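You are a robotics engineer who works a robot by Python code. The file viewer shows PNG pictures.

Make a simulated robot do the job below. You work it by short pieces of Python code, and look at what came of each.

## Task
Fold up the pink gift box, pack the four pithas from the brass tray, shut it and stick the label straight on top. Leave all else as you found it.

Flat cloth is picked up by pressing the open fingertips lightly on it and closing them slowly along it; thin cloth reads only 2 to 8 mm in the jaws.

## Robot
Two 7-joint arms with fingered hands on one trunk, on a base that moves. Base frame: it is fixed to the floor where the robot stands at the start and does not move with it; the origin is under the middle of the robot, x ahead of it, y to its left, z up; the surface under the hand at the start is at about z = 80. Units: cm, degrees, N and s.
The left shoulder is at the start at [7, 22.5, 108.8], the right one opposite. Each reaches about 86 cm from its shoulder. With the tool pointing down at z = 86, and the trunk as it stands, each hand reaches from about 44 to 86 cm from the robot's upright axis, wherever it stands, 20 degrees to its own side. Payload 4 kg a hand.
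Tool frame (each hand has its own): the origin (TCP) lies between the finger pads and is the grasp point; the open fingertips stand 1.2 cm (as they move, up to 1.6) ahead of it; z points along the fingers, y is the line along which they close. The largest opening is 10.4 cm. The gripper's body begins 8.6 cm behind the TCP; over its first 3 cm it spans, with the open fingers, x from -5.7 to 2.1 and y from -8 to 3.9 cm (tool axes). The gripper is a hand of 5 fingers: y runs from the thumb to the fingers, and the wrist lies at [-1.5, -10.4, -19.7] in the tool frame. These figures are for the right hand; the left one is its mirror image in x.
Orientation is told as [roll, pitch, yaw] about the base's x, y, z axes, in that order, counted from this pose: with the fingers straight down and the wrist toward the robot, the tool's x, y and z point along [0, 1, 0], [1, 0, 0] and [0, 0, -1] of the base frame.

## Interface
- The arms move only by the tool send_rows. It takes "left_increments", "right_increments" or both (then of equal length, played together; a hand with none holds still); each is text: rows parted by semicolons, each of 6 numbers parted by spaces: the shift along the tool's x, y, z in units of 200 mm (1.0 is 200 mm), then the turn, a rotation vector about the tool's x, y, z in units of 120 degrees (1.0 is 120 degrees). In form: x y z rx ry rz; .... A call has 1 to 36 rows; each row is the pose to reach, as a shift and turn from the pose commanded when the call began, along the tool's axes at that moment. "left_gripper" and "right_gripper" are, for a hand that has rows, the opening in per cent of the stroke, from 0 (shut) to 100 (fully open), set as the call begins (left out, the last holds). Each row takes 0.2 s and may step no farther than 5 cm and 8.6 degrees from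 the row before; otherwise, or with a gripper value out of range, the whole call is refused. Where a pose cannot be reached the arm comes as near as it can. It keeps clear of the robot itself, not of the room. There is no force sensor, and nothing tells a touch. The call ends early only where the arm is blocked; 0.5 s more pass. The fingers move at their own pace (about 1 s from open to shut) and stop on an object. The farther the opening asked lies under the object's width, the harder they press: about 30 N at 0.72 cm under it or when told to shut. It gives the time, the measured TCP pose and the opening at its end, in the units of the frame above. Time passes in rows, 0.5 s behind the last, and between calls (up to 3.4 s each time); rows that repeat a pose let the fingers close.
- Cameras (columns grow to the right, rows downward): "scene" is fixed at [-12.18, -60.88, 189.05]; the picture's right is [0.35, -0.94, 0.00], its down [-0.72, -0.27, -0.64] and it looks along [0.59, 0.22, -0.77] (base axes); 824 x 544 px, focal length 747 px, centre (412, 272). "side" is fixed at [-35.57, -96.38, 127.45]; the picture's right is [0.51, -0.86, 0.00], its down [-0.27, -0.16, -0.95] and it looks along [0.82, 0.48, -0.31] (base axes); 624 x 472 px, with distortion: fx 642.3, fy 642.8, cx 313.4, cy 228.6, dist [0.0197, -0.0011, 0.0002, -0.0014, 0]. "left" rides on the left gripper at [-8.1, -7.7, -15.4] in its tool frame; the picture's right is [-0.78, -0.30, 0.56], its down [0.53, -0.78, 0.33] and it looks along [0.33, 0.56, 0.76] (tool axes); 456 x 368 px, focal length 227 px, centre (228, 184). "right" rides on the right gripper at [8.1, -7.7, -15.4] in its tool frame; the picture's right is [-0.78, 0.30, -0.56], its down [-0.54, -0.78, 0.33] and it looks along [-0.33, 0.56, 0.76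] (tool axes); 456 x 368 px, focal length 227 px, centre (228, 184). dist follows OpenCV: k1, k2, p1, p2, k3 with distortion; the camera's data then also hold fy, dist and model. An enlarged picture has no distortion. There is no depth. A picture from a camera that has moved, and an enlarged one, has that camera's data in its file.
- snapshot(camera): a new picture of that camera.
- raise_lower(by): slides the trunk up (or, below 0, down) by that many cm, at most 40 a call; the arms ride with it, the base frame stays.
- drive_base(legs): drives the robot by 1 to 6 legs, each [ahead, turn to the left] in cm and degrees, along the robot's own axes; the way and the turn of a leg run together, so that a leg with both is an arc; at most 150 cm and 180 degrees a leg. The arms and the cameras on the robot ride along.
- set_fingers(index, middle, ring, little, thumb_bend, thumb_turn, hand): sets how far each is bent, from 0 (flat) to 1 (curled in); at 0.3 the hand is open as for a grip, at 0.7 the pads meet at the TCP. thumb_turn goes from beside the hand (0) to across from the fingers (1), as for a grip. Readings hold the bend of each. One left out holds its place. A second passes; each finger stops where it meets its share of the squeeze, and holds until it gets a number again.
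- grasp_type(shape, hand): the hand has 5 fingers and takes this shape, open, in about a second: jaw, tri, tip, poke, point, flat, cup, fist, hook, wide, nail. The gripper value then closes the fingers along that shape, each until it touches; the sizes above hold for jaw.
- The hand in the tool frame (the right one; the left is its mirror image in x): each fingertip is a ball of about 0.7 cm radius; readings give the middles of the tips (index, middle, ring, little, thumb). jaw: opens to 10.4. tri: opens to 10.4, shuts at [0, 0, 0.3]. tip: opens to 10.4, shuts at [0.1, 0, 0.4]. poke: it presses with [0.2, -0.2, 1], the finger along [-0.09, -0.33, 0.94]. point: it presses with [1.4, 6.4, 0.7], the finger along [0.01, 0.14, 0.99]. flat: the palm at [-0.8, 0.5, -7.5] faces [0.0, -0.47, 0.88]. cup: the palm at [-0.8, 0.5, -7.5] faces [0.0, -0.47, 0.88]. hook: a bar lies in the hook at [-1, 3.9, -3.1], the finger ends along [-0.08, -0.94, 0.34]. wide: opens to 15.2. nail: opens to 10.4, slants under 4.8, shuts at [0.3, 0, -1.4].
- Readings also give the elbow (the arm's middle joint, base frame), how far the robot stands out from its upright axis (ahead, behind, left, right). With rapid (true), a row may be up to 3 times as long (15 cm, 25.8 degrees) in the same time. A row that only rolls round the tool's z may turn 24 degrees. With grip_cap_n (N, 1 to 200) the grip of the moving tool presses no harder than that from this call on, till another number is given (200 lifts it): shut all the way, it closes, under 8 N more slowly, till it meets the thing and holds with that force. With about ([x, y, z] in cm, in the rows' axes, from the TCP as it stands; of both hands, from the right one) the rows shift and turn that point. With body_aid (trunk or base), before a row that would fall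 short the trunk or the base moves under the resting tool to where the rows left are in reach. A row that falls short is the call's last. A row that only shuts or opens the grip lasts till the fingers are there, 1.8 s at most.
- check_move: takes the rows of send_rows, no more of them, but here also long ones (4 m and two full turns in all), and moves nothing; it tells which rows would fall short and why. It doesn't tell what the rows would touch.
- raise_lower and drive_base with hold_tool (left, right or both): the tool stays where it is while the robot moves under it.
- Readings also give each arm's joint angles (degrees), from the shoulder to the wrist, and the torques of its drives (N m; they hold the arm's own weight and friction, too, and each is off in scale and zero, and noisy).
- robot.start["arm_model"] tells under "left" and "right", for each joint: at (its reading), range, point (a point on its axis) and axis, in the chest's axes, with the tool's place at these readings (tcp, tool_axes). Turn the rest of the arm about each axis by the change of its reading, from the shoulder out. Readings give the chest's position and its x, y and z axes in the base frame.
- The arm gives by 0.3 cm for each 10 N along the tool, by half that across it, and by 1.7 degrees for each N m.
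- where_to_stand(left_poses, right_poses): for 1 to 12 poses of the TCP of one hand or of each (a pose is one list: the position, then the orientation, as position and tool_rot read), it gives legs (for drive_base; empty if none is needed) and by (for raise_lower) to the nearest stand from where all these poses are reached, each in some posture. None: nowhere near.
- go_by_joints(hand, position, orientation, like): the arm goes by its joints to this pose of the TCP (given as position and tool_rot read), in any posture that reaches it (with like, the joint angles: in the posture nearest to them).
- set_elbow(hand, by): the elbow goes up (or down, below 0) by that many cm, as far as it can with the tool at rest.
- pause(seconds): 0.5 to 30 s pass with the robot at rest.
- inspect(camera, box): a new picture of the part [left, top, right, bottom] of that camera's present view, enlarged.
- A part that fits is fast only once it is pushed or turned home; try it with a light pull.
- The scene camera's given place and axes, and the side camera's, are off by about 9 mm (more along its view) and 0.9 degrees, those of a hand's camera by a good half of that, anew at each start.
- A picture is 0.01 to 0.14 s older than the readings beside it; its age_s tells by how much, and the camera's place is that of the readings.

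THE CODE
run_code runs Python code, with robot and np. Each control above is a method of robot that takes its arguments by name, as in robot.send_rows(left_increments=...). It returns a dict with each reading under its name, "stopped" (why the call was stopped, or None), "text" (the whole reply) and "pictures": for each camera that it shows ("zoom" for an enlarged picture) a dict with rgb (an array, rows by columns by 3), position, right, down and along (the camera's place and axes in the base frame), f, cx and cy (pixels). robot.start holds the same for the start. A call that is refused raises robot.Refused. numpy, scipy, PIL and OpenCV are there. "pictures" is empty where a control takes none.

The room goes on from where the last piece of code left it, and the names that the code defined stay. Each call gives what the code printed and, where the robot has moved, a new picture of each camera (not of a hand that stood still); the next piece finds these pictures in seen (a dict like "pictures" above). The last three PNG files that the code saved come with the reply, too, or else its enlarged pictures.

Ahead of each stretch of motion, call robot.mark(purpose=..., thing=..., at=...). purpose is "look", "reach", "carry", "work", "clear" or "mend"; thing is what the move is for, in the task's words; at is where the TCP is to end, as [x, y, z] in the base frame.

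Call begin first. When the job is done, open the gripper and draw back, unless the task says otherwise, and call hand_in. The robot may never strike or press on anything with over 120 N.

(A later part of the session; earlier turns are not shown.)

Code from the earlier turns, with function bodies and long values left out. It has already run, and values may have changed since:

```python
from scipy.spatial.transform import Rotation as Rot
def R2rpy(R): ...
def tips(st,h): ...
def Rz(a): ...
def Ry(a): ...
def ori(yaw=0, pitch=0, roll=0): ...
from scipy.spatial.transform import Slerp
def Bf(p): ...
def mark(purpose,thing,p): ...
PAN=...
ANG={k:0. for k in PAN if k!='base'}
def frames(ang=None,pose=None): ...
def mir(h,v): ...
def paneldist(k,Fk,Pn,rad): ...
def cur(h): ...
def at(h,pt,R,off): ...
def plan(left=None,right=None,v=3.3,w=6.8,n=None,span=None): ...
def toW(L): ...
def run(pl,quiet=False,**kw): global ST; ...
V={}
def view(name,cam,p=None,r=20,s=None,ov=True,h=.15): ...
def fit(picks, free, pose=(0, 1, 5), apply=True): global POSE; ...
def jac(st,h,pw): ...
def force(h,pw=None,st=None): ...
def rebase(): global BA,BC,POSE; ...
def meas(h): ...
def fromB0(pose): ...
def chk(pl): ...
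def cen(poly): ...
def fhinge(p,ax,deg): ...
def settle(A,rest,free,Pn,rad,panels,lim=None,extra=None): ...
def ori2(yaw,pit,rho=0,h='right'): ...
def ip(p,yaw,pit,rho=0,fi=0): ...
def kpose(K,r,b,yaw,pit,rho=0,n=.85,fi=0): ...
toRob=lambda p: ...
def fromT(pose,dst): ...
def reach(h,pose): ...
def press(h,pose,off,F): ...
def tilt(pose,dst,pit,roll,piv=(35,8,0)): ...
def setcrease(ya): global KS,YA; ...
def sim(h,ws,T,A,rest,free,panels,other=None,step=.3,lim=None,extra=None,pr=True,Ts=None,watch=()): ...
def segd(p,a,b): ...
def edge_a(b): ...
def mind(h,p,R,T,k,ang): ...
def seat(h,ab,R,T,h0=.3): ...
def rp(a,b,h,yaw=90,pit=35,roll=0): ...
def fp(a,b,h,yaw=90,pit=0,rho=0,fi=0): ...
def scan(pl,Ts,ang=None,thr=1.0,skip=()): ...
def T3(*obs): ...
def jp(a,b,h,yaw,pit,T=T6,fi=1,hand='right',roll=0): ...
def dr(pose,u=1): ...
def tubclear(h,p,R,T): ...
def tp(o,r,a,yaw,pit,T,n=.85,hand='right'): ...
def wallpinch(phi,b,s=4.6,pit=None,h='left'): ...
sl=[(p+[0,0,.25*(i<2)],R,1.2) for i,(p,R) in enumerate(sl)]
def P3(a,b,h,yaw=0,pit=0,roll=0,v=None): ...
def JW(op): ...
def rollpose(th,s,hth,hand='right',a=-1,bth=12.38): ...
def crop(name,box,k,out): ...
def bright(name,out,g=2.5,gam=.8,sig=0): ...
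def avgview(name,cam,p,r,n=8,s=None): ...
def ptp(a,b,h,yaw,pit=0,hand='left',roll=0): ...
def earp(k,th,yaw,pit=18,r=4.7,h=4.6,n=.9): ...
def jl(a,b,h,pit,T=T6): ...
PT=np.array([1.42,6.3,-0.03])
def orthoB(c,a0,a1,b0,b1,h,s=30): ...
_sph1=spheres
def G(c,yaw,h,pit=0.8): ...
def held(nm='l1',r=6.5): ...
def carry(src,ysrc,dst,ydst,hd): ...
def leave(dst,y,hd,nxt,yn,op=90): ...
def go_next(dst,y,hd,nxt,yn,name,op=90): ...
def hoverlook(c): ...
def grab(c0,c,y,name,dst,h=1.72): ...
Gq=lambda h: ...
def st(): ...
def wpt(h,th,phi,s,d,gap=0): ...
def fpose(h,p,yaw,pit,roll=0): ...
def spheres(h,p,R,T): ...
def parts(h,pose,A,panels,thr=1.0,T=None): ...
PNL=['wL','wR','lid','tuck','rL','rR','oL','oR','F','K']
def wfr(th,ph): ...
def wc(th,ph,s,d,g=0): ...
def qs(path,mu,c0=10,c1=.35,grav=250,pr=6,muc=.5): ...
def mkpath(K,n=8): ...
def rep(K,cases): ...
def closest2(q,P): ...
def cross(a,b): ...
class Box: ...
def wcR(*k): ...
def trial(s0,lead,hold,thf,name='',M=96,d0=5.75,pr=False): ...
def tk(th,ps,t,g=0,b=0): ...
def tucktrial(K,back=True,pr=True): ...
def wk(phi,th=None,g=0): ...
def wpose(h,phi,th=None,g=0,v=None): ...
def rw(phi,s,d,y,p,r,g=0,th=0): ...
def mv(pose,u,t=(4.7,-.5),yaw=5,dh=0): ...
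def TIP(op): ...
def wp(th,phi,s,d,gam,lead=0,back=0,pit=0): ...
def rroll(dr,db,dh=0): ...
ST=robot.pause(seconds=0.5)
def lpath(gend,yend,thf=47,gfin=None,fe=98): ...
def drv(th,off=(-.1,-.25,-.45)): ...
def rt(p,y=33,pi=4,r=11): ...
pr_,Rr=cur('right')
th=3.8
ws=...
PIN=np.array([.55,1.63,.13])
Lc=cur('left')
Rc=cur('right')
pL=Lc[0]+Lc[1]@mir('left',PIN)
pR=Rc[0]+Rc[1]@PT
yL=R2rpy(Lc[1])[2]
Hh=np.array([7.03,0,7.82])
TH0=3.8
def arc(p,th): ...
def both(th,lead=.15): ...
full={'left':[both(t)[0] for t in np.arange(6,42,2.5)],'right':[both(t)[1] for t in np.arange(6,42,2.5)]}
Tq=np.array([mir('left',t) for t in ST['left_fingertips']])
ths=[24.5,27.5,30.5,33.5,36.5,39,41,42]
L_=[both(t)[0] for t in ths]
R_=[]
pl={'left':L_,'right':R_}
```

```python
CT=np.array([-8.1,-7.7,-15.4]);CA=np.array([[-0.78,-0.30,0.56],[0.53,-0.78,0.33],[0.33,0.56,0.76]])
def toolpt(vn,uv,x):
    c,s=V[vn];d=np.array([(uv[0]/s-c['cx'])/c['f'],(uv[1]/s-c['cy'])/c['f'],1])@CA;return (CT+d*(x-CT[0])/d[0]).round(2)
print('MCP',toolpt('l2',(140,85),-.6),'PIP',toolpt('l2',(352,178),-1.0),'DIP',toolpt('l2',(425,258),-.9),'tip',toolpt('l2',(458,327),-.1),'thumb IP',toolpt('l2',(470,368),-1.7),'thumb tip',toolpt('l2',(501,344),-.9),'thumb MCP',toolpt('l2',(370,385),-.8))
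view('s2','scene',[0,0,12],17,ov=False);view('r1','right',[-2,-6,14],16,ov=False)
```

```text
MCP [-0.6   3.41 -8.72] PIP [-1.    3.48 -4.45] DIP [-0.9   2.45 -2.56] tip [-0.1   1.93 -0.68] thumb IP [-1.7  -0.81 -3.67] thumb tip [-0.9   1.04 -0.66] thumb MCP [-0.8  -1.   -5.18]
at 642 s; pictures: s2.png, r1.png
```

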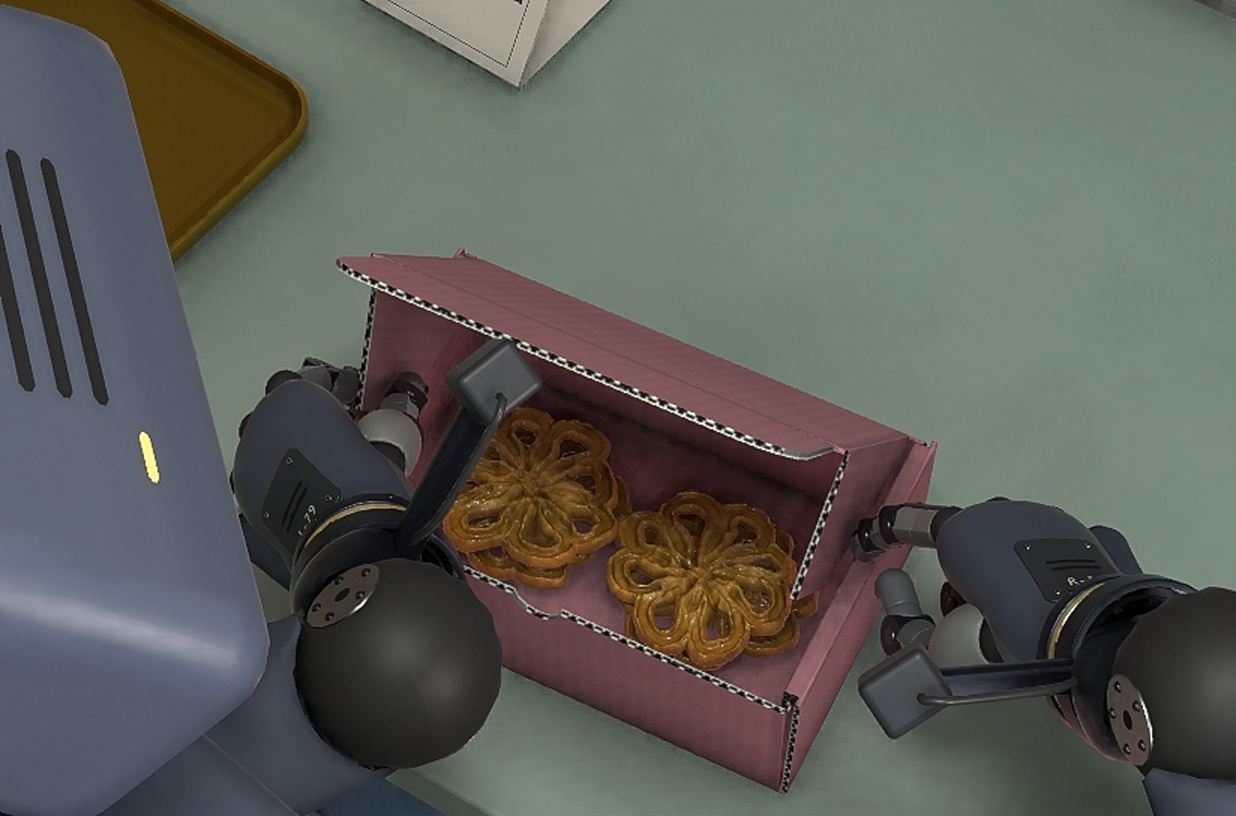

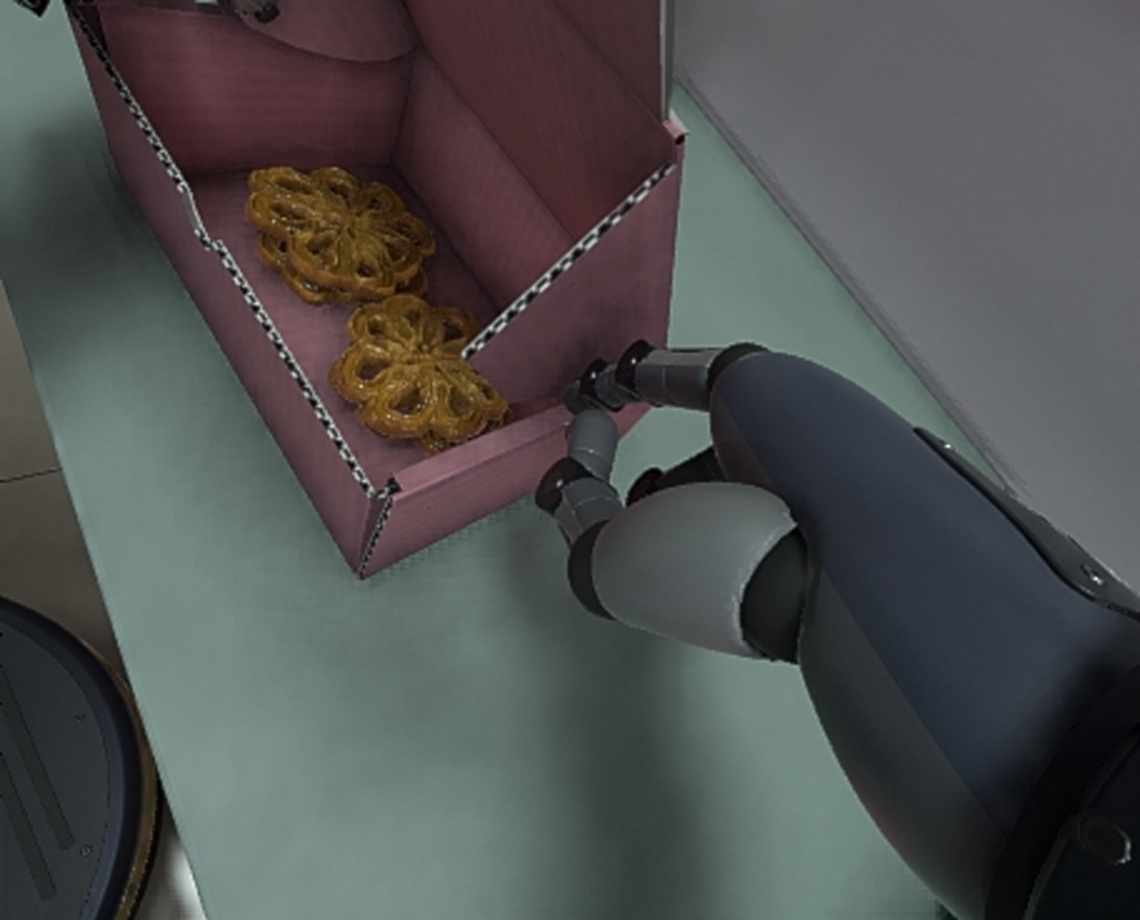

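```python
picks=[('s2','F',(-14.57,-11.3,0.15),(787,709)),('s2','F',(-14.57,-1.15,0.15),(564,613)),('s2','base',(-7.18,-11.6,0),(784,793)),('s2','wR',(25.43,-17.0,.15),(797,597)),('s2','wR',(27.8,-10.5,.15),(845,454)),('s2','wL',(27.8,10.5,.15),(373,291)),('s2','lid',(28.45,10.5,0),(376,255)),('s2','lid',(14.7,-10.5,0),(905,438)),('s2','tuck',(35.3,-7.9,.15),(783,448)),('s2','tuck',(35.3,7.9,.15),(365,279)),
('r1','wR',(25.43,-17.0,.15),(467,353)),('r1','wR',(27.8,-10.5,.15),(673,163)),('r1','base',(-7.18,-11.6,0),(363,578)),('r1','base',(6.88,10.75,.3),(393,166))]
fit(picks,['lid','wR','tuck'])
def tipsph(op):
    y=op/2+.72;S=[]
    def cap(n,a,b,r0,r1,k):
        for t in np.linspace(0,1,k): S.append((n,np.array(a,float)+(np.array(b,float)-np.array(a,float))*t,r0+(r1-r0)*t))
    I=lambda v:np.interp(y,[.7,2.2,5.9],v)
    pip=[.4,I([3.3,4.1,5.2]),I([-3.5,-3.6,-3.8])];dip=[.2,I([1.9,3.1,5.7]),-1.4];cap('index',[.9,3,-7.8],pip,.9,.9,6);cap('index',pip,dip,.88,.8,4);S.append(('index_tip',np.array([0,y,.35]),.7))
    ip=[0,-I([1.9,3.3,6.0]),-1.5];m=[.1,-I([2.6,3.4,4.9]),-4.8];cap('thumb',m,ip,.95,.85,5);cap('thumbbase',[.2,-3.3,-9.3],m,1.6,1.25,5);S.append(('thumb_tip',np.array([0,-y,.25]),.7))
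    N1,P1_,r1=_sph1('right',np.zeros(3),np.eye(3),TIP(1));S+=[(n,p,r) for n,p,r in zip(N1,P1_,r1) if not n.startswith(('thumb','index'))]
    return [s[0] for s in S],np.array([s[1] for s in S])*[-1,1,1],np.array([s[2] for s in S])
def tfr(th,ps):
    a,c=np.radians([th,th+ps]);o=np.array([7.03-13.75*np.sin(a),0,7.82+13.75*np.cos(a)]);return o,np.array([[-np.sin(c),0,np.cos(c)],[0,1,0],[np.cos(c),0,np.sin(c)]]).T
def fork(x,th,ps,roll=0,back=0):
    t1,b1,t2,b2,om=x;Pi=np.array([t1,b1,-.85]);Pt=np.array([t2,b2,.85]);y=Pi-Pt;L=np.linalg.norm(y);y/=L;z=np.array([0,-1.,0]);z-=y*(z@y);z/=np.linalg.norm(z);z=Rot.from_rotvec(y*np.radians(om)).apply(z)
    o,E=tfr(th,ps);R=Ry(-roll)@E@np.array([np.cross(y,z),y,z]).T;return (o+E@((Pi+Pt)/2)+[0,back,0]-R@[0,0,.3],R),L-1.44
def hparts(pose,op,A,panels,thr=1.,skip=()):
    N,Pn,rad=tipsph(op);Pn=Pn@pose[1].T+pose[0];F=frames(A);o={}
    for k in panels:
        d=paneldist(k,F[k],Pn,rad)
        for i in np.where(d<thr)[0]:
            key=k+':'+N[i]
            if key not in skip: o[key]=min(o.get(key,9),round(float(d[i]),2))
    return o
res=[]
for t1 in(2,2.5,3):
  for b1 in(8.4,8.9):
    for t2 in(5.6,6.0):
      for b2 in(5,6,7,8):
        for om in(-20,-10,0,10,20):
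            x=(t1,b1,t2,b2,om);m=[]
            for ps in(0,45,75,90):
                po,op=fork(x,42,ps);o=hparts(po,op,{'lid':42,'tuck':ps,'wL':89},['wL','lid','tuck'],2,('tuck:index_tip','tuck:thumb_tip'))
                m.append((min([v for k,v in o.items() if k.startswith('tuck')]+[2]),min([v for k,v in o.items() if not k.startswith('tuck')]+[2])))
            res.append((x,round(op,1),m[0][0],[v[1] for v in m]))
res.sort(key=lambda r:-min(r[2]+.45,r[3][2]))
for r in res[:12]: print(r)
for t1 in(2,2.5): print([r for r in res if r[0][0]==t1][0])
```

```text
pose [ 0.12  0.03  0.    0.    0.   -0.66] {'lid': 41.1, 'wR': 92.8, 'tuck': -0.5} res [0.08 0.14 0.12 0.07 0.13 1.29 0.22 0.38 1.57 0.1  0.21 0.07 0.32 0.18]
((3, 8.9, 6.0, 6, 20), np.float64(3.1), 0.69, [2, 2, 1.0, -0.01])
((3, 8.9, 5.6, 6, 20), np.float64(2.8), 0.54, [2, 2, 1.12, 0.09])
((3, 8.9, 6.0, 6, 10), np.float64(3.1), 0.52, [2, 2, 1.18, 0.23])
((3, 8.9, 5.6, 7, 0), np.float64(2.2), 0.51, [2, 2, 1.03, 0.19])
((3, 8.9, 6.0, 7, 0), np.float64(2.5), 0.53, [2, 2, 0.96, 0.13])
((3, 8.4, 6.0, 6, 10), np.float64(2.8), 0.45, [2, 2, 1.01, 0.06])
((3, 8.9, 5.6, 6, 10), np.float64(2.8), 0.45, [2, 2, 1.29, 0.32])
((3, 8.4, 5.6, 6, 20), np.float64(2.5), 0.44, [2, 2, 0.92, -0.15])
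((3, 8.9, 5.6, 7, 10), np.float64(2.2), 0.6, [2, 2, 0.89, -0.02])
((2.5, 8.9, 5.6, 6, 10), np.float64(3.1), 0.53, [2, 2, 0.88, 0.04])
((3, 8.4, 5.6, 6, 10), np.float64(2.5), 0.39, [2, 2, 1.11, 0.18])
((2.5, 8.9, 6.0, 5, 10), np.float64(4.1), 0.38, [2, 2, 1.09, 0.2])
((2, 8.9, 5.6, 5, 10), np.float64(4.1), 0.29, [1.59, 1.53, 0.78, 0.01])
((2.5, 8.9, 5.6, 6, 10), np.float64(3.1), 0.53, [2, 2, 0.88, 0.04])
at 642 s; pictures: none, as the robot has not moved
```

```python
rebase();ANG.update(lid=41,tuck=0,wL=89,wR=92.5)
FX=(2.7,8.6,5.8,6,12);TH=41
for ps in(0,40,85):
    po,op=fork(FX,TH,ps);print(ps,round(op,2),po[0].round(1),'y',po[1][:,1].round(2),'z',po[1][:,2].round(2),'wrist',(po[0]+po[1]@mir('left',[-1.5,-10.4,-19.7])).round(1),'cam',(po[0]+po[1]@[-8.6,-8.4,-16.4]).round(1),reach('left',po),hparts(po,op,{'tuck':ps},['wL','lid','tuck'],1.2))
p0,R0c=cur('left');F0=fork(FX,TH,0,-22)[0];print(np.degrees(Rot.from_matrix(R0c.T@F0[1]).magnitude()))
sl=Slerp([0,1],Rot.from_matrix([R0c,F0[1]]));Rs=lambda u:sl(u).as_matrix()
wa=[(p0+[-.1,.75,.45],R0c),(p0+[-1.6,1.4,1.7],Rs(.04)),(p0+[-4.0,2.2,3.6],Rs(.12))]
wb=[(np.array([-8.3,13,15.3]),Rs(.35)),(np.array([-7.6,15,18.5]),Rs(.7)),(F0[0]+[-.3,5.6,0],Rs(.97)),(F0[0]+[0,3,0],F0[1]),F0+(1.5,)]
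pl=plan(left=[w+(1.6,) for w in wa[:1]]+wa[1:]+wb,v=3.0)
for i,po in enumerate(pl['left']): print(i,po[0].round(1),reach('left',po),hparts(po,op,{},PNL,.9))
fold=[fork(FX,TH,ps)[0] for ps in np.arange(-14,86,7)]
chk({'left':pl['left']+fold})
```

```text
box [ 52.35 -38.06  79.79] -5.33
0 2.95 [-4.9  7.5 21.6] y [ 0.17  0.59 -0.79] z [ 0.33 -0.79 -0.52] wrist [-11.7  17.2  40.5] cam [-19.7  14.   33.9] 27.7 {'tuck:index': 0.38, 'tuck:index_tip': 0.02, 'tuck:thumb': 0.67, 'tuck:thumb_tip': -0.02, 'tuck:middle': 0.71}
40 2.95 [-6.4  7.5 18.9] y [ 0.64  0.59 -0.49] z [ 0.59 -0.79 -0.19] wrist [-23.8  17.2  29.1] cam [-25.6  14.   18.9] 18.3 {'tuck:index': 0.38, 'tuck:index_tip': 0.02, 'tuck:thumb': 0.68, 'tuck:thumb_tip': -0.01, 'tuck:middle': 0.71}
85 2.95 [-5.6  7.5 15.6] y [0.8  0.59 0.1 ] z [ 0.55 -0.79  0.28] wrist [-25.1  17.2  10.5] cam [-19.2  14.    2. ] 31.1 {'wL:index': 0.05, 'tuck:index': 0.37, 'tuck:index_tip': 0.0, 'tuck:thumb': 0.69, 'tuck:thumb_tip': 0.0, 'tuck:middle': 0.72}
Traceback (most recent call last):
  File "code238", line 6, in <module>
    p0,R0c=cur('left');F0=fork(FX,TH,0,-22)[0];print(np.degrees(Rot.from_matrix(R0c.T@F0[1]).magnitude()))
                                                                ~~~~~~~~~~~~~~~^^^^^^^^^^^^^
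ValueError: Non-positive determinant (left-handed or null coordinate frame) in rotation matrix 0: [[-0.62667744  0.71456916  0.31091206]
 [ 0.27198114  0.57444393 -0.77203655]
 [ 0.73027505  0.39925567  0.55434039]].
at 642 s; pictures: none, as the robot has not moved
```

```python
def fork(x,th,ps,roll=0,back=0):
    t1,b1,t2,b2,om=x;o,E=tfr(th,ps);Pi=o+E@[t1,b1,-.85];Pt=o+E@[t2,b2,.85];y=Pi-Pt;L=np.linalg.norm(y);y/=L;z=np.array([0,-1.,0]);z-=y*(z@y);z/=np.linalg.norm(z);z=Rot.from_rotvec(y*np.radians(om)).apply(z)
    R=Ry(-roll)@np.array([np.cross(y,z),y,z]).T;return ((Pi+Pt)/2+[0,back,0]-R@[0,0,.3],R),L-1.44
_,Jw=jac(ST,'left',np.zeros(3));SH=Bf(Jw[1][1]);print(SH)
def wr_(po): return po[0]+po[1]@mir('left',[-1.5,-10.4,-19.7])
res=[]
for t1 in(2.5,3):
  for b1 in(8.6,):
    for t2 in(5.6,6.0):
      for b2 in(6,7,7.8,8.5):
        for om in(-30,-20,-10,0,10,20,30):
            x=(t1,b1,t2,b2,om);m=[];rc=[]
            for ps in(0,20,40,60,75):
                po,op=fork(x,41,ps);o=hparts(po,op,{'lid':41,'tuck':ps,'wL':89},['wL','lid','tuck'],2,('tuck:index_tip','tuck:thumb_tip'));rc.append(np.linalg.norm(wr_(po)-SH))
                m.append((min([v for k,v in o.items() if k.startswith('tuck')]+[2]),min([v for k,v in o.items() if not k.startswith('tuck')]+[2])))
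            res.append((x,round(float(op),1),m[0][0],[v[1] for v in m],round(float(min(rc)),1)))
for lim in(0,22,25,27):
    print('reach>',lim)
    for r in sorted([r for r in res if r[4]>lim],key=lambda r:-min(r[2]+.3,min(r[3])))[:5]: print(r)
```

```text
[-38.45963878  23.74565796  37.77423901]
reach> 0
((3, 8.6, 5.6, 6, -30), 2.6, 0.38, [2, 2, 2, 1.78, 0.61], 18.6)
((3, 8.6, 5.6, 7, -10), 2.1, 0.25, [2, 2, 2, 1.46, 0.72], 18.9)
((3, 8.6, 6.0, 6, -20), 2.9, 0.25, [2, 2, 2, 1.77, 0.81], 18.2)
((3, 8.6, 6.0, 7, -10), 2.4, 0.25, [2, 2, 2, 1.4, 0.66], 19.4)
((3, 8.6, 5.6, 6, -20), 2.6, 0.19, [2, 2, 2, 1.87, 1.02], 19.0)
reach> 22
((3, 8.6, 5.6, 7.8, 0), 1.8, 0.21, [1.7, 1.66, 1.6, 0.93, 0.38], 22.4)
((3, 8.6, 6.0, 7.8, 0), 2.1, 0.17, [1.66, 1.62, 1.59, 0.93, 0.38], 22.5)
((3, 8.6, 5.6, 7.8, 10), 1.8, -0.02, [1.35, 1.31, 1.28, 0.94, 0.46], 23.0)
((3, 8.6, 6.0, 7.8, -10), 2.1, 0.4, [1.97, 1.93, 1.66, 0.86, 0.23], 22.1)
((3, 8.6, 6.0, 7.8, 10), 2.1, -0.07, [1.33, 1.29, 1.26, 0.96, 0.5], 23.4)
reach> 25
((3, 8.6, 6.0, 8.5, 20), 2.0, -0.25, [0.51, 0.48, 0.46, 0.44, 0.12], 26.5)
((3, 8.6, 6.0, 8.5, 10), 2.0, 0.01, [0.95, 0.92, 0.86, 0.43, -0.01], 27.2)
((3, 8.6, 5.6, 8.5, 20), 1.7, -0.16, [0.52, 0.49, 0.48, 0.32, -0.02], 26.8)
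((2.5, 8.6, 6.0, 8.5, 20), 2.5, -0.34, [0.18, 0.14, 0.11, 0.1, -0.02], 26.5)
((3, 8.6, 5.6, 8.5, 30), 1.7, -0.4, [0.04, 0.02, -0.0, -0.01, -0.02], 25.6)
reach> 27
((3, 8.6, 6.0, 8.5, 10), 2.0, 0.01, [0.95, 0.92, 0.86, 0.43, -0.01], 27.2)
((3, 8.6, 5.6, 8.5, 10), 1.7, 0.09, [0.98, 0.95, 0.79, 0.33, -0.11], 27.3)
((2.5, 8.6, 6.0, 8.5, 10), 2.5, -0.07, [0.52, 0.49, 0.47, 0.17, -0.15], 27.2)
((2.5, 8.6, 5.6, 8.5, 10), 2.1, -0.01, [0.54, 0.51, 0.49, 0.08, -0.24], 27.6)
at 642 s; pictures: none, as the robot has not moved
```

```python
import inspect as _i
print(PAN if len(str(PAN))<4000 else list(PAN))
view('s1','scene',[0,0,10],26,ov=False)
view('s2','side',[0,0,10],26,ov=False)
view('s3','right',ov=False)
```

```text
{'base': (None, None, None, [(-7.03, -11.5), (7.03, -11.5), (7.03, 11.5), (-7.03, 11.5)]), 'F': ('base', (-7.03, 0), (0, 1, 0), [(-7.03, -11.3), (-7.03, 11.3), (-14.57, 11.3), (-14.57, 1.15), (-13.8, 0.8), (-13.5, 0), (-13.8, -0.8), (-14.57, -1.15), (-14.57, -11.3)]), 'K': ('base', (7.03, 0), (0, -1, 0), [(7.03, -11.3), (7.03, 11.3), (14.7, 11.3), (14.7, -11.3)]), 'lid': ('K', (14.7, 0), (0, -1, 0), [(14.7, -10.5), (14.7, 10.5), (28.45, 10.5), (28.45, -10.5)]), 'tuck': ('lid', (28.45, 0), (0, -1, 0), [(28.45, -9.97), (28.45, 9.97), (33.2, 9.97), (34.7, 9.35), (35.3, 7.9), (35.3, -7.9), (34.7, -9.35), (33.2, -9.97)]), 'eFL': ('F', (0, 11.2), (1, 0, 0), [(np.float64(-7.27), 11.2), (np.float64(-7.27), 17.35), (np.float64(-7.67), 17.97), (-12.78, 17.97), (-14.0, 15.75), (-14.3, 11.2)]), 'eKL': ('K', (0, 11.2), (1, 0, 0), [(np.float64(7.27), 11.2), (np.float64(7.27), 17.35), (np.float64(7.67), 17.97), (12.72, 17.97), (14.05, 15.6), (14.3, 11.2)]), 'oL': ('base', (0, 11.5), (1, 0, 0), [(-7.2, 11.5), (7.2, 11.5), (7.2, 19.17), (-7.2, 19.17)]), 'rL': ('oL', (0, 19.17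), (1, 0, 0), [(-6.9, 19.17), (6.9, 19.17), (6.85, 19.78), (-6.85, 19.78)]), 'iL': ('rL', (0, 19.78), (1, 0, 0), [(-6.85, 19.78), (6.85, 19.78), (6.5, 27.03), (5.1, 27.03), (4.95, 27.3), (2.5, 27.3), (2.35, 27.03), (-2.35, 27.03), (-2.5, 27.3), (-4.95, 27.3), (-5.1, 27.03), (-6.5, 27.03)]), 'wL': ('lid', (0, 10.5), (1, 0, 0), [(14.8, 10.5), (15.3, 12.2), (16.5, 14.07), (18.4, 15.8), (20.7, 17.03), (25.43, 17.0), (27.8, 10.5)]), 'eFR': ('F', (0, -11.2), (-1, 0, 0), [(np.float64(-7.27), -11.2), (np.float64(-7.27), -17.35), (np.float64(-7.67), -17.97), (-12.78, -17.97), (-14.0, -15.75), (-14.3, -11.2)]), 'eKR': ('K', (0, -11.2), (-1, 0, 0), [(np.float64(7.27), -11.2), (np.float64(7.27), -17.35), (np.float64(7.67), -17.97), (12.72, -17.97), (14.05, -15.6), (14.3, -11.2)]), 'oR': ('base', (0, -11.5), (-1, 0, 0), [(-7.2, -11.5), (7.2, -11.5), (7.2, -19.17), (-7.2, -19.17)]), 'rR': ('oR', (0, -19.17), (-1, 0, 0), [(-6.9, -19.17), (6.9, -19.17), (6.85, -19.78), (-6.85, -19.78)]), 'iR': ('rR', (0, -19.78), (-1, 0, 0), [(-6.85, -19.78), (6.85, -19.78), (6.5, -27.03), (5.1, -27.03), (4.95, -27.3), (2.5, -27.3), (2.35, -27.03), (-2.35, -27.03), (-2.5, -27.3), (-4.95, -27.3), (-5.1, -27.03), (-6.5, -27.03)]), 'wR': ('lid', (0, -10.5), (-1, 0, 0), [(14.8, -10.5), (15.3, -12.2), (16.5, -14.07), (18.4, -15.8), (20.7, -17.03), (25.43, -17.0), (27.8, -10.5)])}
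at 642 s; pictures: s1.png, s2.png, s3.png
```

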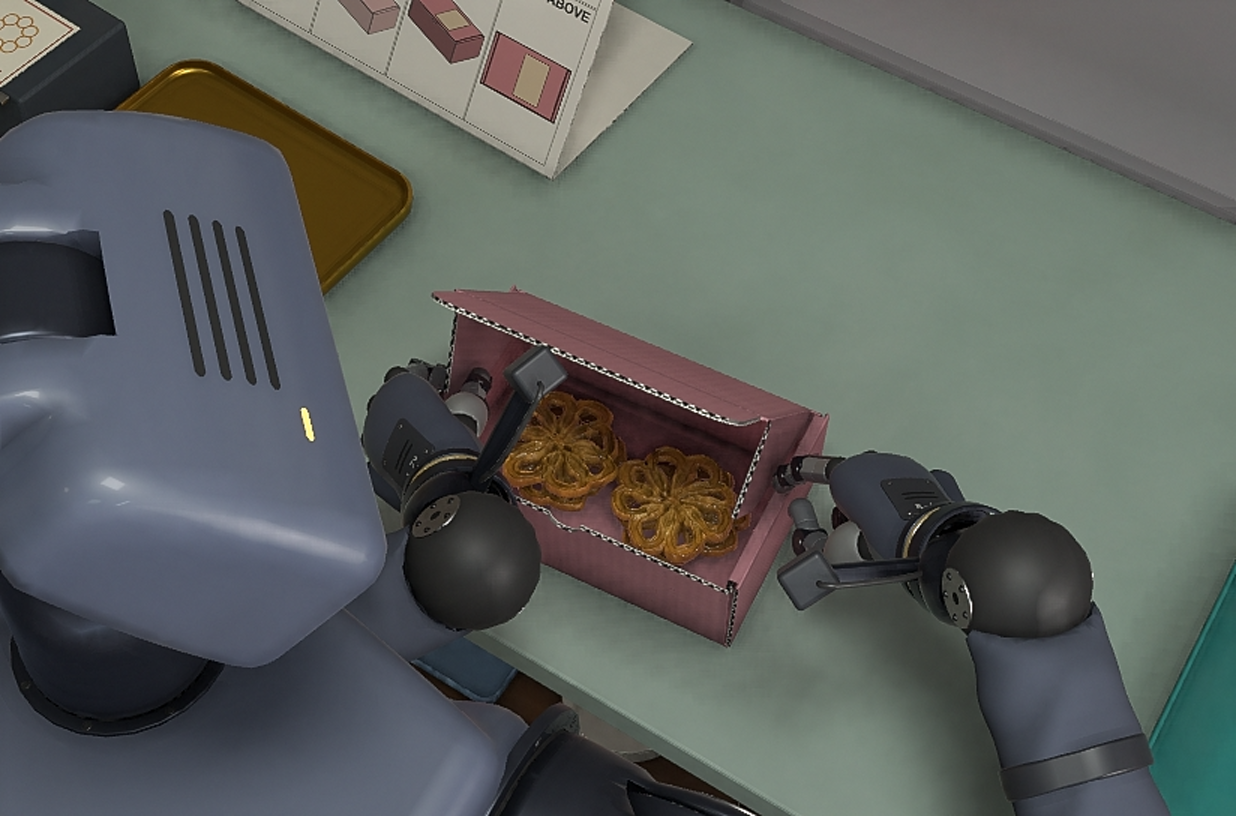

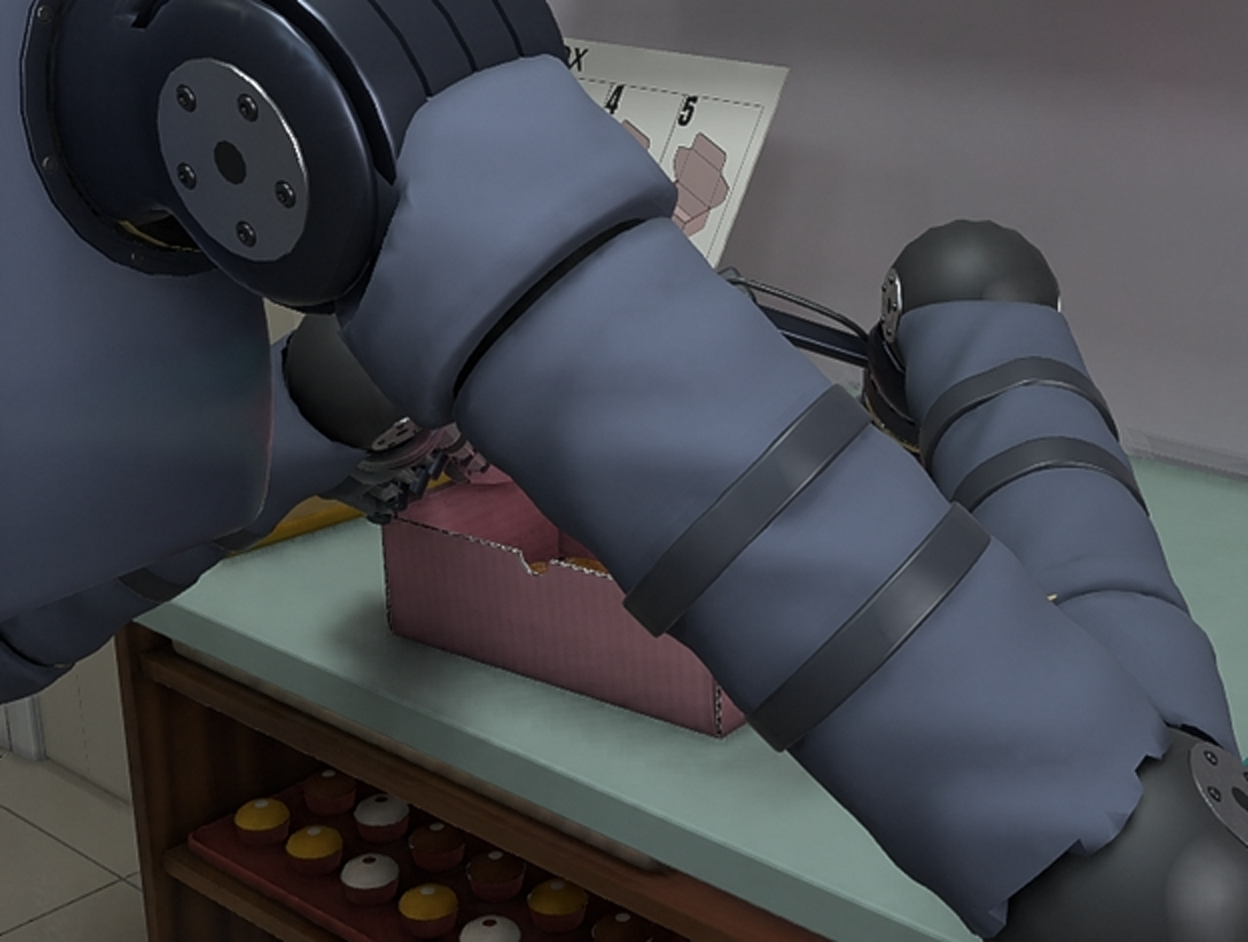

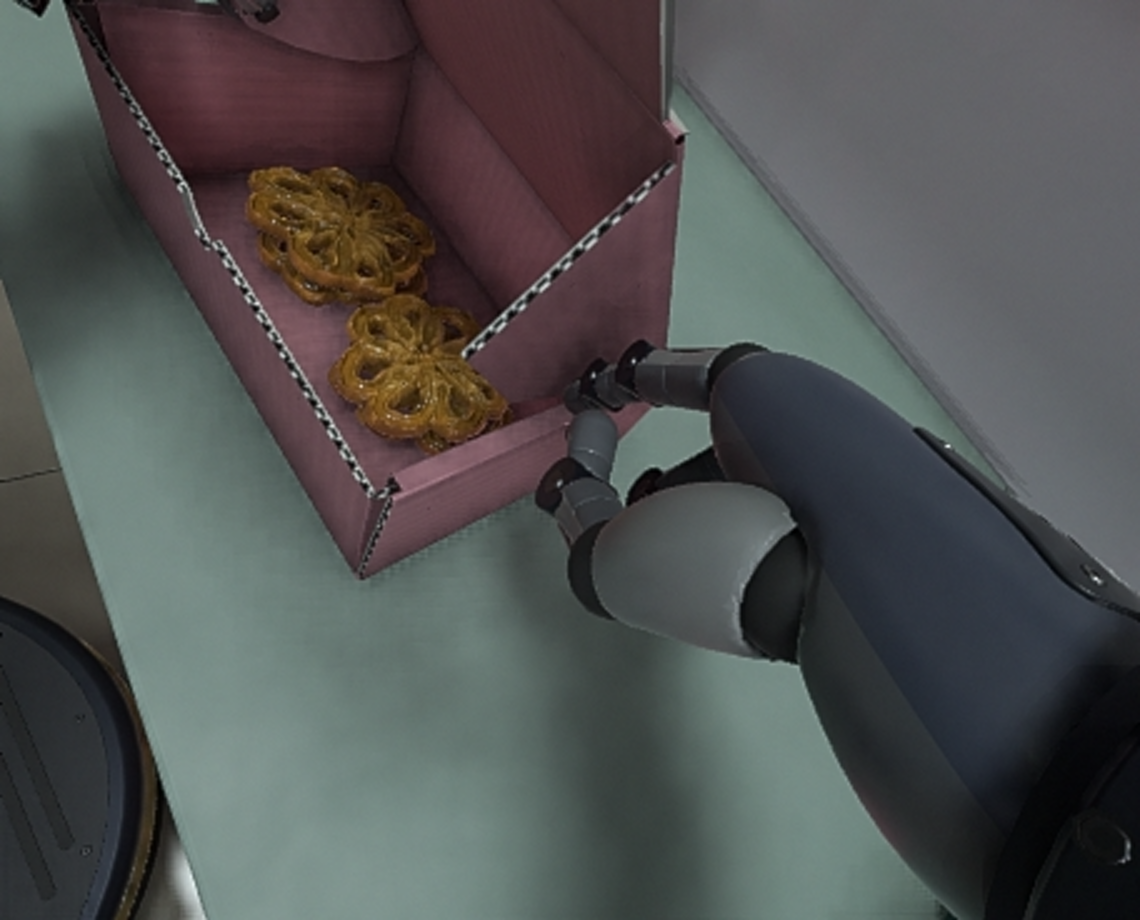

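```python
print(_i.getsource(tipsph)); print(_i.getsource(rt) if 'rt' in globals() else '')
SEQ=[(33,0),(42,10),(45,25),(48,50),(52,78)]
sh=np.array([10,0,0.])
for x in [(3,8.6,6.0,7,-10),(3,8.6,6.0,7,-20),(3,8.6,6,7.8,0),(3,8.4,5.8,7.4,0),(3,8.4,5.8,7.4,-10),(3,8.2,5.8,7,0),(2.8,8.2,5.6,7,-10)]:
    print(x)
    for th,ps in SEQ[::2]:
        po,op=fork(x,th,ps)
        print('  ',th,ps,round(op,2),'reach',reach('left',(po[0]+sh,po[1])),hparts(po,op,{'lid':th,'tuck':ps,'wL':90},['tuck','lid','wL','F','rL'],.7), 'wrist',(po[0]+po[1]@[1.5,-10.4,-19.7]).round(0))
```

```text
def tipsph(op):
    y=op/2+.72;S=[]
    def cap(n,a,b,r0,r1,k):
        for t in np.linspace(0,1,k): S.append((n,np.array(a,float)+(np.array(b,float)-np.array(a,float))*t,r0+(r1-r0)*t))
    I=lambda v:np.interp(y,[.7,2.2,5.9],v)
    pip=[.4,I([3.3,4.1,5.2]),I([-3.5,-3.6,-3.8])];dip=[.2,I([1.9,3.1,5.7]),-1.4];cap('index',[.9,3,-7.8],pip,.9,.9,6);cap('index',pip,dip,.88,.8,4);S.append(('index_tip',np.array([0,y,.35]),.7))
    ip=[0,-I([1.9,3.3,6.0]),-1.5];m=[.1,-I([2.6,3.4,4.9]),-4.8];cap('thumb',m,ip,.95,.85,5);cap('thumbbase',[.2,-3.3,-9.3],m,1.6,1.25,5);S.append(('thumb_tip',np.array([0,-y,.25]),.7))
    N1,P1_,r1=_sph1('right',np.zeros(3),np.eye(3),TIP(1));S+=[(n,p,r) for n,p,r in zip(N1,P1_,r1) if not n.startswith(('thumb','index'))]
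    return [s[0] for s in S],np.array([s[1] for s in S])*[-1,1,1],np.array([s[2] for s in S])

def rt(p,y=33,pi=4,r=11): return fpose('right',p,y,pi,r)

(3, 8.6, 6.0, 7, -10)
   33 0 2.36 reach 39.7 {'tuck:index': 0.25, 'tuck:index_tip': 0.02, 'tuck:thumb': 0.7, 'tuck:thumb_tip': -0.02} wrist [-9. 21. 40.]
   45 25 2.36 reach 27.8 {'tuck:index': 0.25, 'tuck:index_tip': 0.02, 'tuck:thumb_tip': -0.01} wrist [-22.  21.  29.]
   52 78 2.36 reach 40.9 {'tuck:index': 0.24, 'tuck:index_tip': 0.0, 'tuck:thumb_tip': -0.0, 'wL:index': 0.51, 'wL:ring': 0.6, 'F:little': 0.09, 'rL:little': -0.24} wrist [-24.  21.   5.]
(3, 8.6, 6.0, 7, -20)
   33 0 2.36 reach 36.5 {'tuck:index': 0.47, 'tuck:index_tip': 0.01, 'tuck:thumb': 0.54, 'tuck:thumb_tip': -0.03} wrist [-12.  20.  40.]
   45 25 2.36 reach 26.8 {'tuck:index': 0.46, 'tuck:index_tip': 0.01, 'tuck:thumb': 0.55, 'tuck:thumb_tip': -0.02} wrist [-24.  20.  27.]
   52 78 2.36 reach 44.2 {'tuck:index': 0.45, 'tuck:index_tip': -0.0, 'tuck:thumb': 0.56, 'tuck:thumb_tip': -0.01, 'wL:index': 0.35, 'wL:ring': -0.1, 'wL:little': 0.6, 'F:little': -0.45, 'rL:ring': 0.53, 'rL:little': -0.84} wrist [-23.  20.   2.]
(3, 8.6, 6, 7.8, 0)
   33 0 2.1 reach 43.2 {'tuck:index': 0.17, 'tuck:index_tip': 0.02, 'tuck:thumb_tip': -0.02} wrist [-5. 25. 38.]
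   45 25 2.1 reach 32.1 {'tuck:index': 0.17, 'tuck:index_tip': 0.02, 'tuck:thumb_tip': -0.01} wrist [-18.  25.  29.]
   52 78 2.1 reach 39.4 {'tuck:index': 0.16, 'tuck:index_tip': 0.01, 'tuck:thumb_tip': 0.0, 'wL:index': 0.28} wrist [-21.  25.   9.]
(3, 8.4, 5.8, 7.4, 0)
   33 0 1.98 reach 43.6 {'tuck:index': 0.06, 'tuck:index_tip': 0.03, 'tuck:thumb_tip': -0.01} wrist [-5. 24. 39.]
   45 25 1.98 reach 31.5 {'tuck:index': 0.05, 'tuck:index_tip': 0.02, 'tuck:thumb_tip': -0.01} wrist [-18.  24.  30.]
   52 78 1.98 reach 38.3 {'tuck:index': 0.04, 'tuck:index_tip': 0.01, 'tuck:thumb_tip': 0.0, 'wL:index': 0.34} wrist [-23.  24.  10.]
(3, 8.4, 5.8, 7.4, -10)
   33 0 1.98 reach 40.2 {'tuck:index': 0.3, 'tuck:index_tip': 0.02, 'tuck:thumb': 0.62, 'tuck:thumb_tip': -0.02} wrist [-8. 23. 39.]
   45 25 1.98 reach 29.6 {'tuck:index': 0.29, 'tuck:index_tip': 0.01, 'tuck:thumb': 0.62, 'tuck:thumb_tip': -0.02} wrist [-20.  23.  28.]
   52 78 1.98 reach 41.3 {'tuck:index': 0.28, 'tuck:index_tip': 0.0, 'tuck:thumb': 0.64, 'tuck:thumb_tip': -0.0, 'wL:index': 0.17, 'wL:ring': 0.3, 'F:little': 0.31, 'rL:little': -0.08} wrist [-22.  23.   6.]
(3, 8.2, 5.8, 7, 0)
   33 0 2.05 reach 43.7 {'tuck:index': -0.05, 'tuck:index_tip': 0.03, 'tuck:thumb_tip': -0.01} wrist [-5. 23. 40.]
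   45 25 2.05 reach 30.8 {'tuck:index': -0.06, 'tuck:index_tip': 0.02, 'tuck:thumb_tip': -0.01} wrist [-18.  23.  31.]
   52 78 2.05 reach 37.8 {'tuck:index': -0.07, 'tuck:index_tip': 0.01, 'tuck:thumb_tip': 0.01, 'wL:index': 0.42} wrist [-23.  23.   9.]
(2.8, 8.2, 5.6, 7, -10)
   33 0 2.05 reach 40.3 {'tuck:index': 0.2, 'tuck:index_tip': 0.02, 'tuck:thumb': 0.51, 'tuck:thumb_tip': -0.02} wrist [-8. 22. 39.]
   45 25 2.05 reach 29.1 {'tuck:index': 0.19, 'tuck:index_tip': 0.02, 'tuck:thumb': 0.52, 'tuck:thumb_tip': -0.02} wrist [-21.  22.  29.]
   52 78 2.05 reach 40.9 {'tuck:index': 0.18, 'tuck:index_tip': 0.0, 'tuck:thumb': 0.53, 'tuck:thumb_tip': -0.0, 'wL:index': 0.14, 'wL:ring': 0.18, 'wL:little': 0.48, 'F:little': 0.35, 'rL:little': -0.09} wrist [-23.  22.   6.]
at 642 s; pictures: none, as the robot has not moved
```

```python
p0,Rl=cur('left');print(p0.round(2),meas('left')[0].round(2),np.round(ST['left_fingertips'],2).tolist())
print('right',cur('right')[0].round(2),meas('right')[0].round(2),Bf(tips(ST,'right')[0]).round(2),force('right'))
wa=[(p0+[-.1,.75,.45],Rl),(p0+[-1.2,1.3,1.6],Rz(-3)@Rl)]
for w_ in wa+[(wa[-1][0]+[-k,0,0],wa[-1][1]) for k in (2,4,6)]:
    for th in (41,33):
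        print(th,hparts(w_,3.0,{'lid':th,'wL':89},['tuck','lid','wL','F','rL'],.8),end=' | ')
    print()
pr=cur('right');pl=plan(left=wa,right=[(pr[0]+[0,0,-.15],pr[1])],v=.8);chk(pl)
print(ST['text'][-900:])
```

```text
[-2.82  8.3   8.77] [-2.64  8.24  9.16] [[-0.22, 2.26, 0.34], [0.89, -0.19, -5.89], [2.5, -0.34, -6.57], [3.75, -0.55, -7.11], [-1.05, 1.08, -0.12]]
right [ -3.78 -16.02   7.19] [ -3.8  -16.05   7.7 ] [  0.82 -11.26   8.5 ] (array([-1.9,  0.3, -3.9]), array([-0.06,  3.35, -0.01, -0.79,  0.21,  0.14, -0.2 ]))
41 {'wL:index': 0.68, 'wL:index_tip': -0.23, 'wL:middle': 0.49, 'rL:index_tip': 0.3} | 33 {'wL:index_tip': 0.21, 'rL:index_tip': 0.3} | 
41 {'wL:index_tip': 0.29} | 33 {'wL:index_tip': 0.7} | 
41 {} | 33 {} | 
41 {} | 33 {} | 
41 {} | 33 {} | 
5 rows: ok
0.61, 3.71, -0.11, -0.35, -0.07]
left_elbow: [19.99, -13.27, 84.89]
right_position: [47.08, -53.69, 87.49]
right_tool_rot: [11.3, -3.9, 29.4]
right_opening: 0.0
right_shape: point
right_bend: [0.27, 1.0, 1.0, 1.0, 0.98, 0.87]
right_fingertips: [[1.35, 6.56, -0.09], [-0.91, -0.66, -5.77], [-2.48, -1.04, -6.33], [-3.69, -0.97, -6.69], [1.81, 3.1, -2.74]]
right_joint angles: [10.2, 48.6, -18.9, 128.7, 58.0, -68.6, 10.9]
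right_joint torques: [4.89, 10.86, 2.65, 2.0, 0.38, 0.27, -0.31]
right_elbow: [14.91, -80.04, 95.78]
left joints allow a turn about the tool's z of: [310.0, -10.0]
right joints allow a turn about the tool's z of: [70.0, -200.0]
trunk travel left (down, up): [-67.1, 26.9]
robot x, y, heading: [7.18, -32.26, -6.0]
stands out: [47.9, 27.0, 30.8, 54.9]
chest position: [7.0, -32.52, 117.53]
chest axes: [[0.9946, -0.1036, 0.0008], [0.1036, 0.9946, 0.0008], [-0.0009, -0.0007, 1.0]]
at 642 s; pictures: scene, side
```

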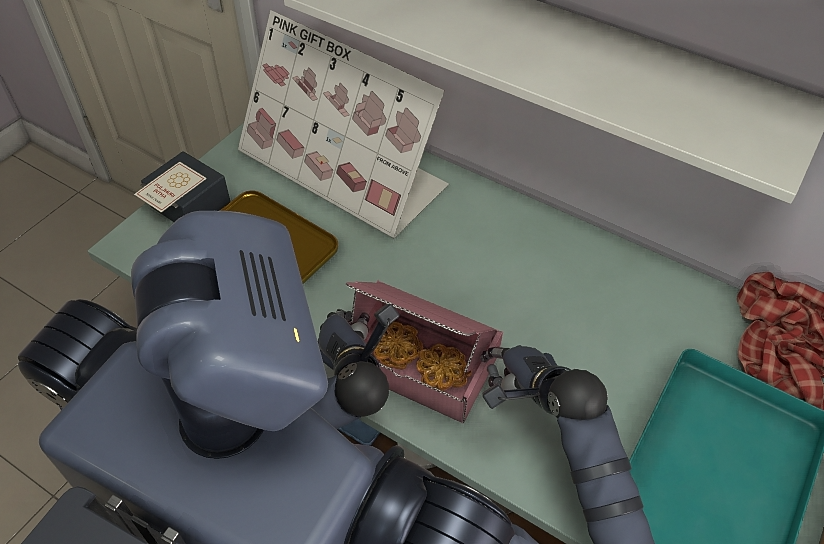

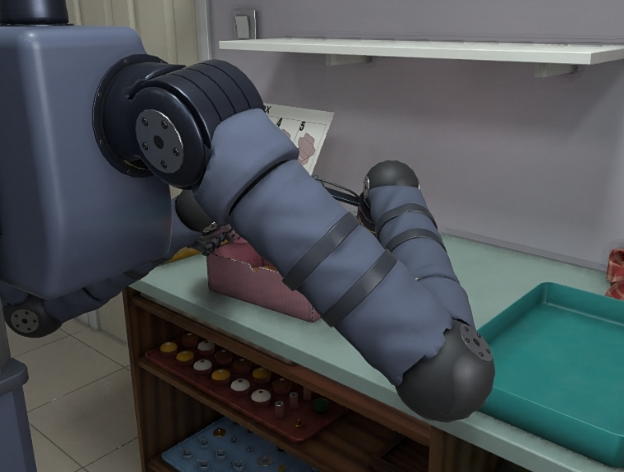

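```python
wa=[(p0+[-.1,.9,.6],Rl),(p0+[-1.4,1.6,1.9],Rz(-3)@Rl)]
pl=plan(left=wa,right=[(pr[0]+[0,0,-.15],pr[1])],v=.8)
if chk(pl):
    mark('clear','left wing of the gift box lid',wa[-1][0])
    run(pl,left_gripper=29)
    print(force('right'))
    view('s1','scene',[0,0,10],22)
    view('s3','right')
    view('s2','left')
```

```text
5 rows: ok
t 643.4 stopped None
left B [-4.06  9.95 10.63] rpy [-46.8   0.2  80.6] err [ 0.16  0.05 -0.03] [-0.2 -0.  -0.2] open 3.06 tip [0.56, 0.93, 0.96, 0.97, 0.59, 1.0]
   tips [[-3.4, 12.36, 10.34], [-8.22, 10.25, 13.19], [-9.93, 10.27, 12.66], [-11.13, 10.35, 12.29], [-4.12, 7.68, 10.46]]
   q [0.8, -0.7, -50.8, 128.5, -62.0, -109.2, 115.3] tau [4.22, -4.84, -0.32, 4.66, -0.82, 0.47, -0.03]
right B [ -3.66 -15.96   7.67] rpy [11.4 -4.3 34.8] err [0.12 0.06 0.64] [ 1.  -0.7 -0.2] open 0.0 point [0.28, 1.0, 1.0, 1.0, 0.98, 0.87]
   tips [[0.72, -11.23, 8.52], [-3.37, -18.24, 13.09], [-2.76, -19.82, 13.3], [-1.99, -20.81, 13.41], [-2.01, -13.31, 10.94]]
   q [9.8, 48.6, -18.7, 128.6, 58.2, -67.8, 10.4] tau [4.02, 11.76, 2.28, 1.05, 0.21, -0.42, -0.36]
(array([-3.2, -1.8, -5.8]), array([ 0.18,  3.36,  0.05, -1.01,  0.23,  0.13, -0.16]))
at 643 s; pictures: scene, left, side, s1.png, s3.png, s2.png
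```

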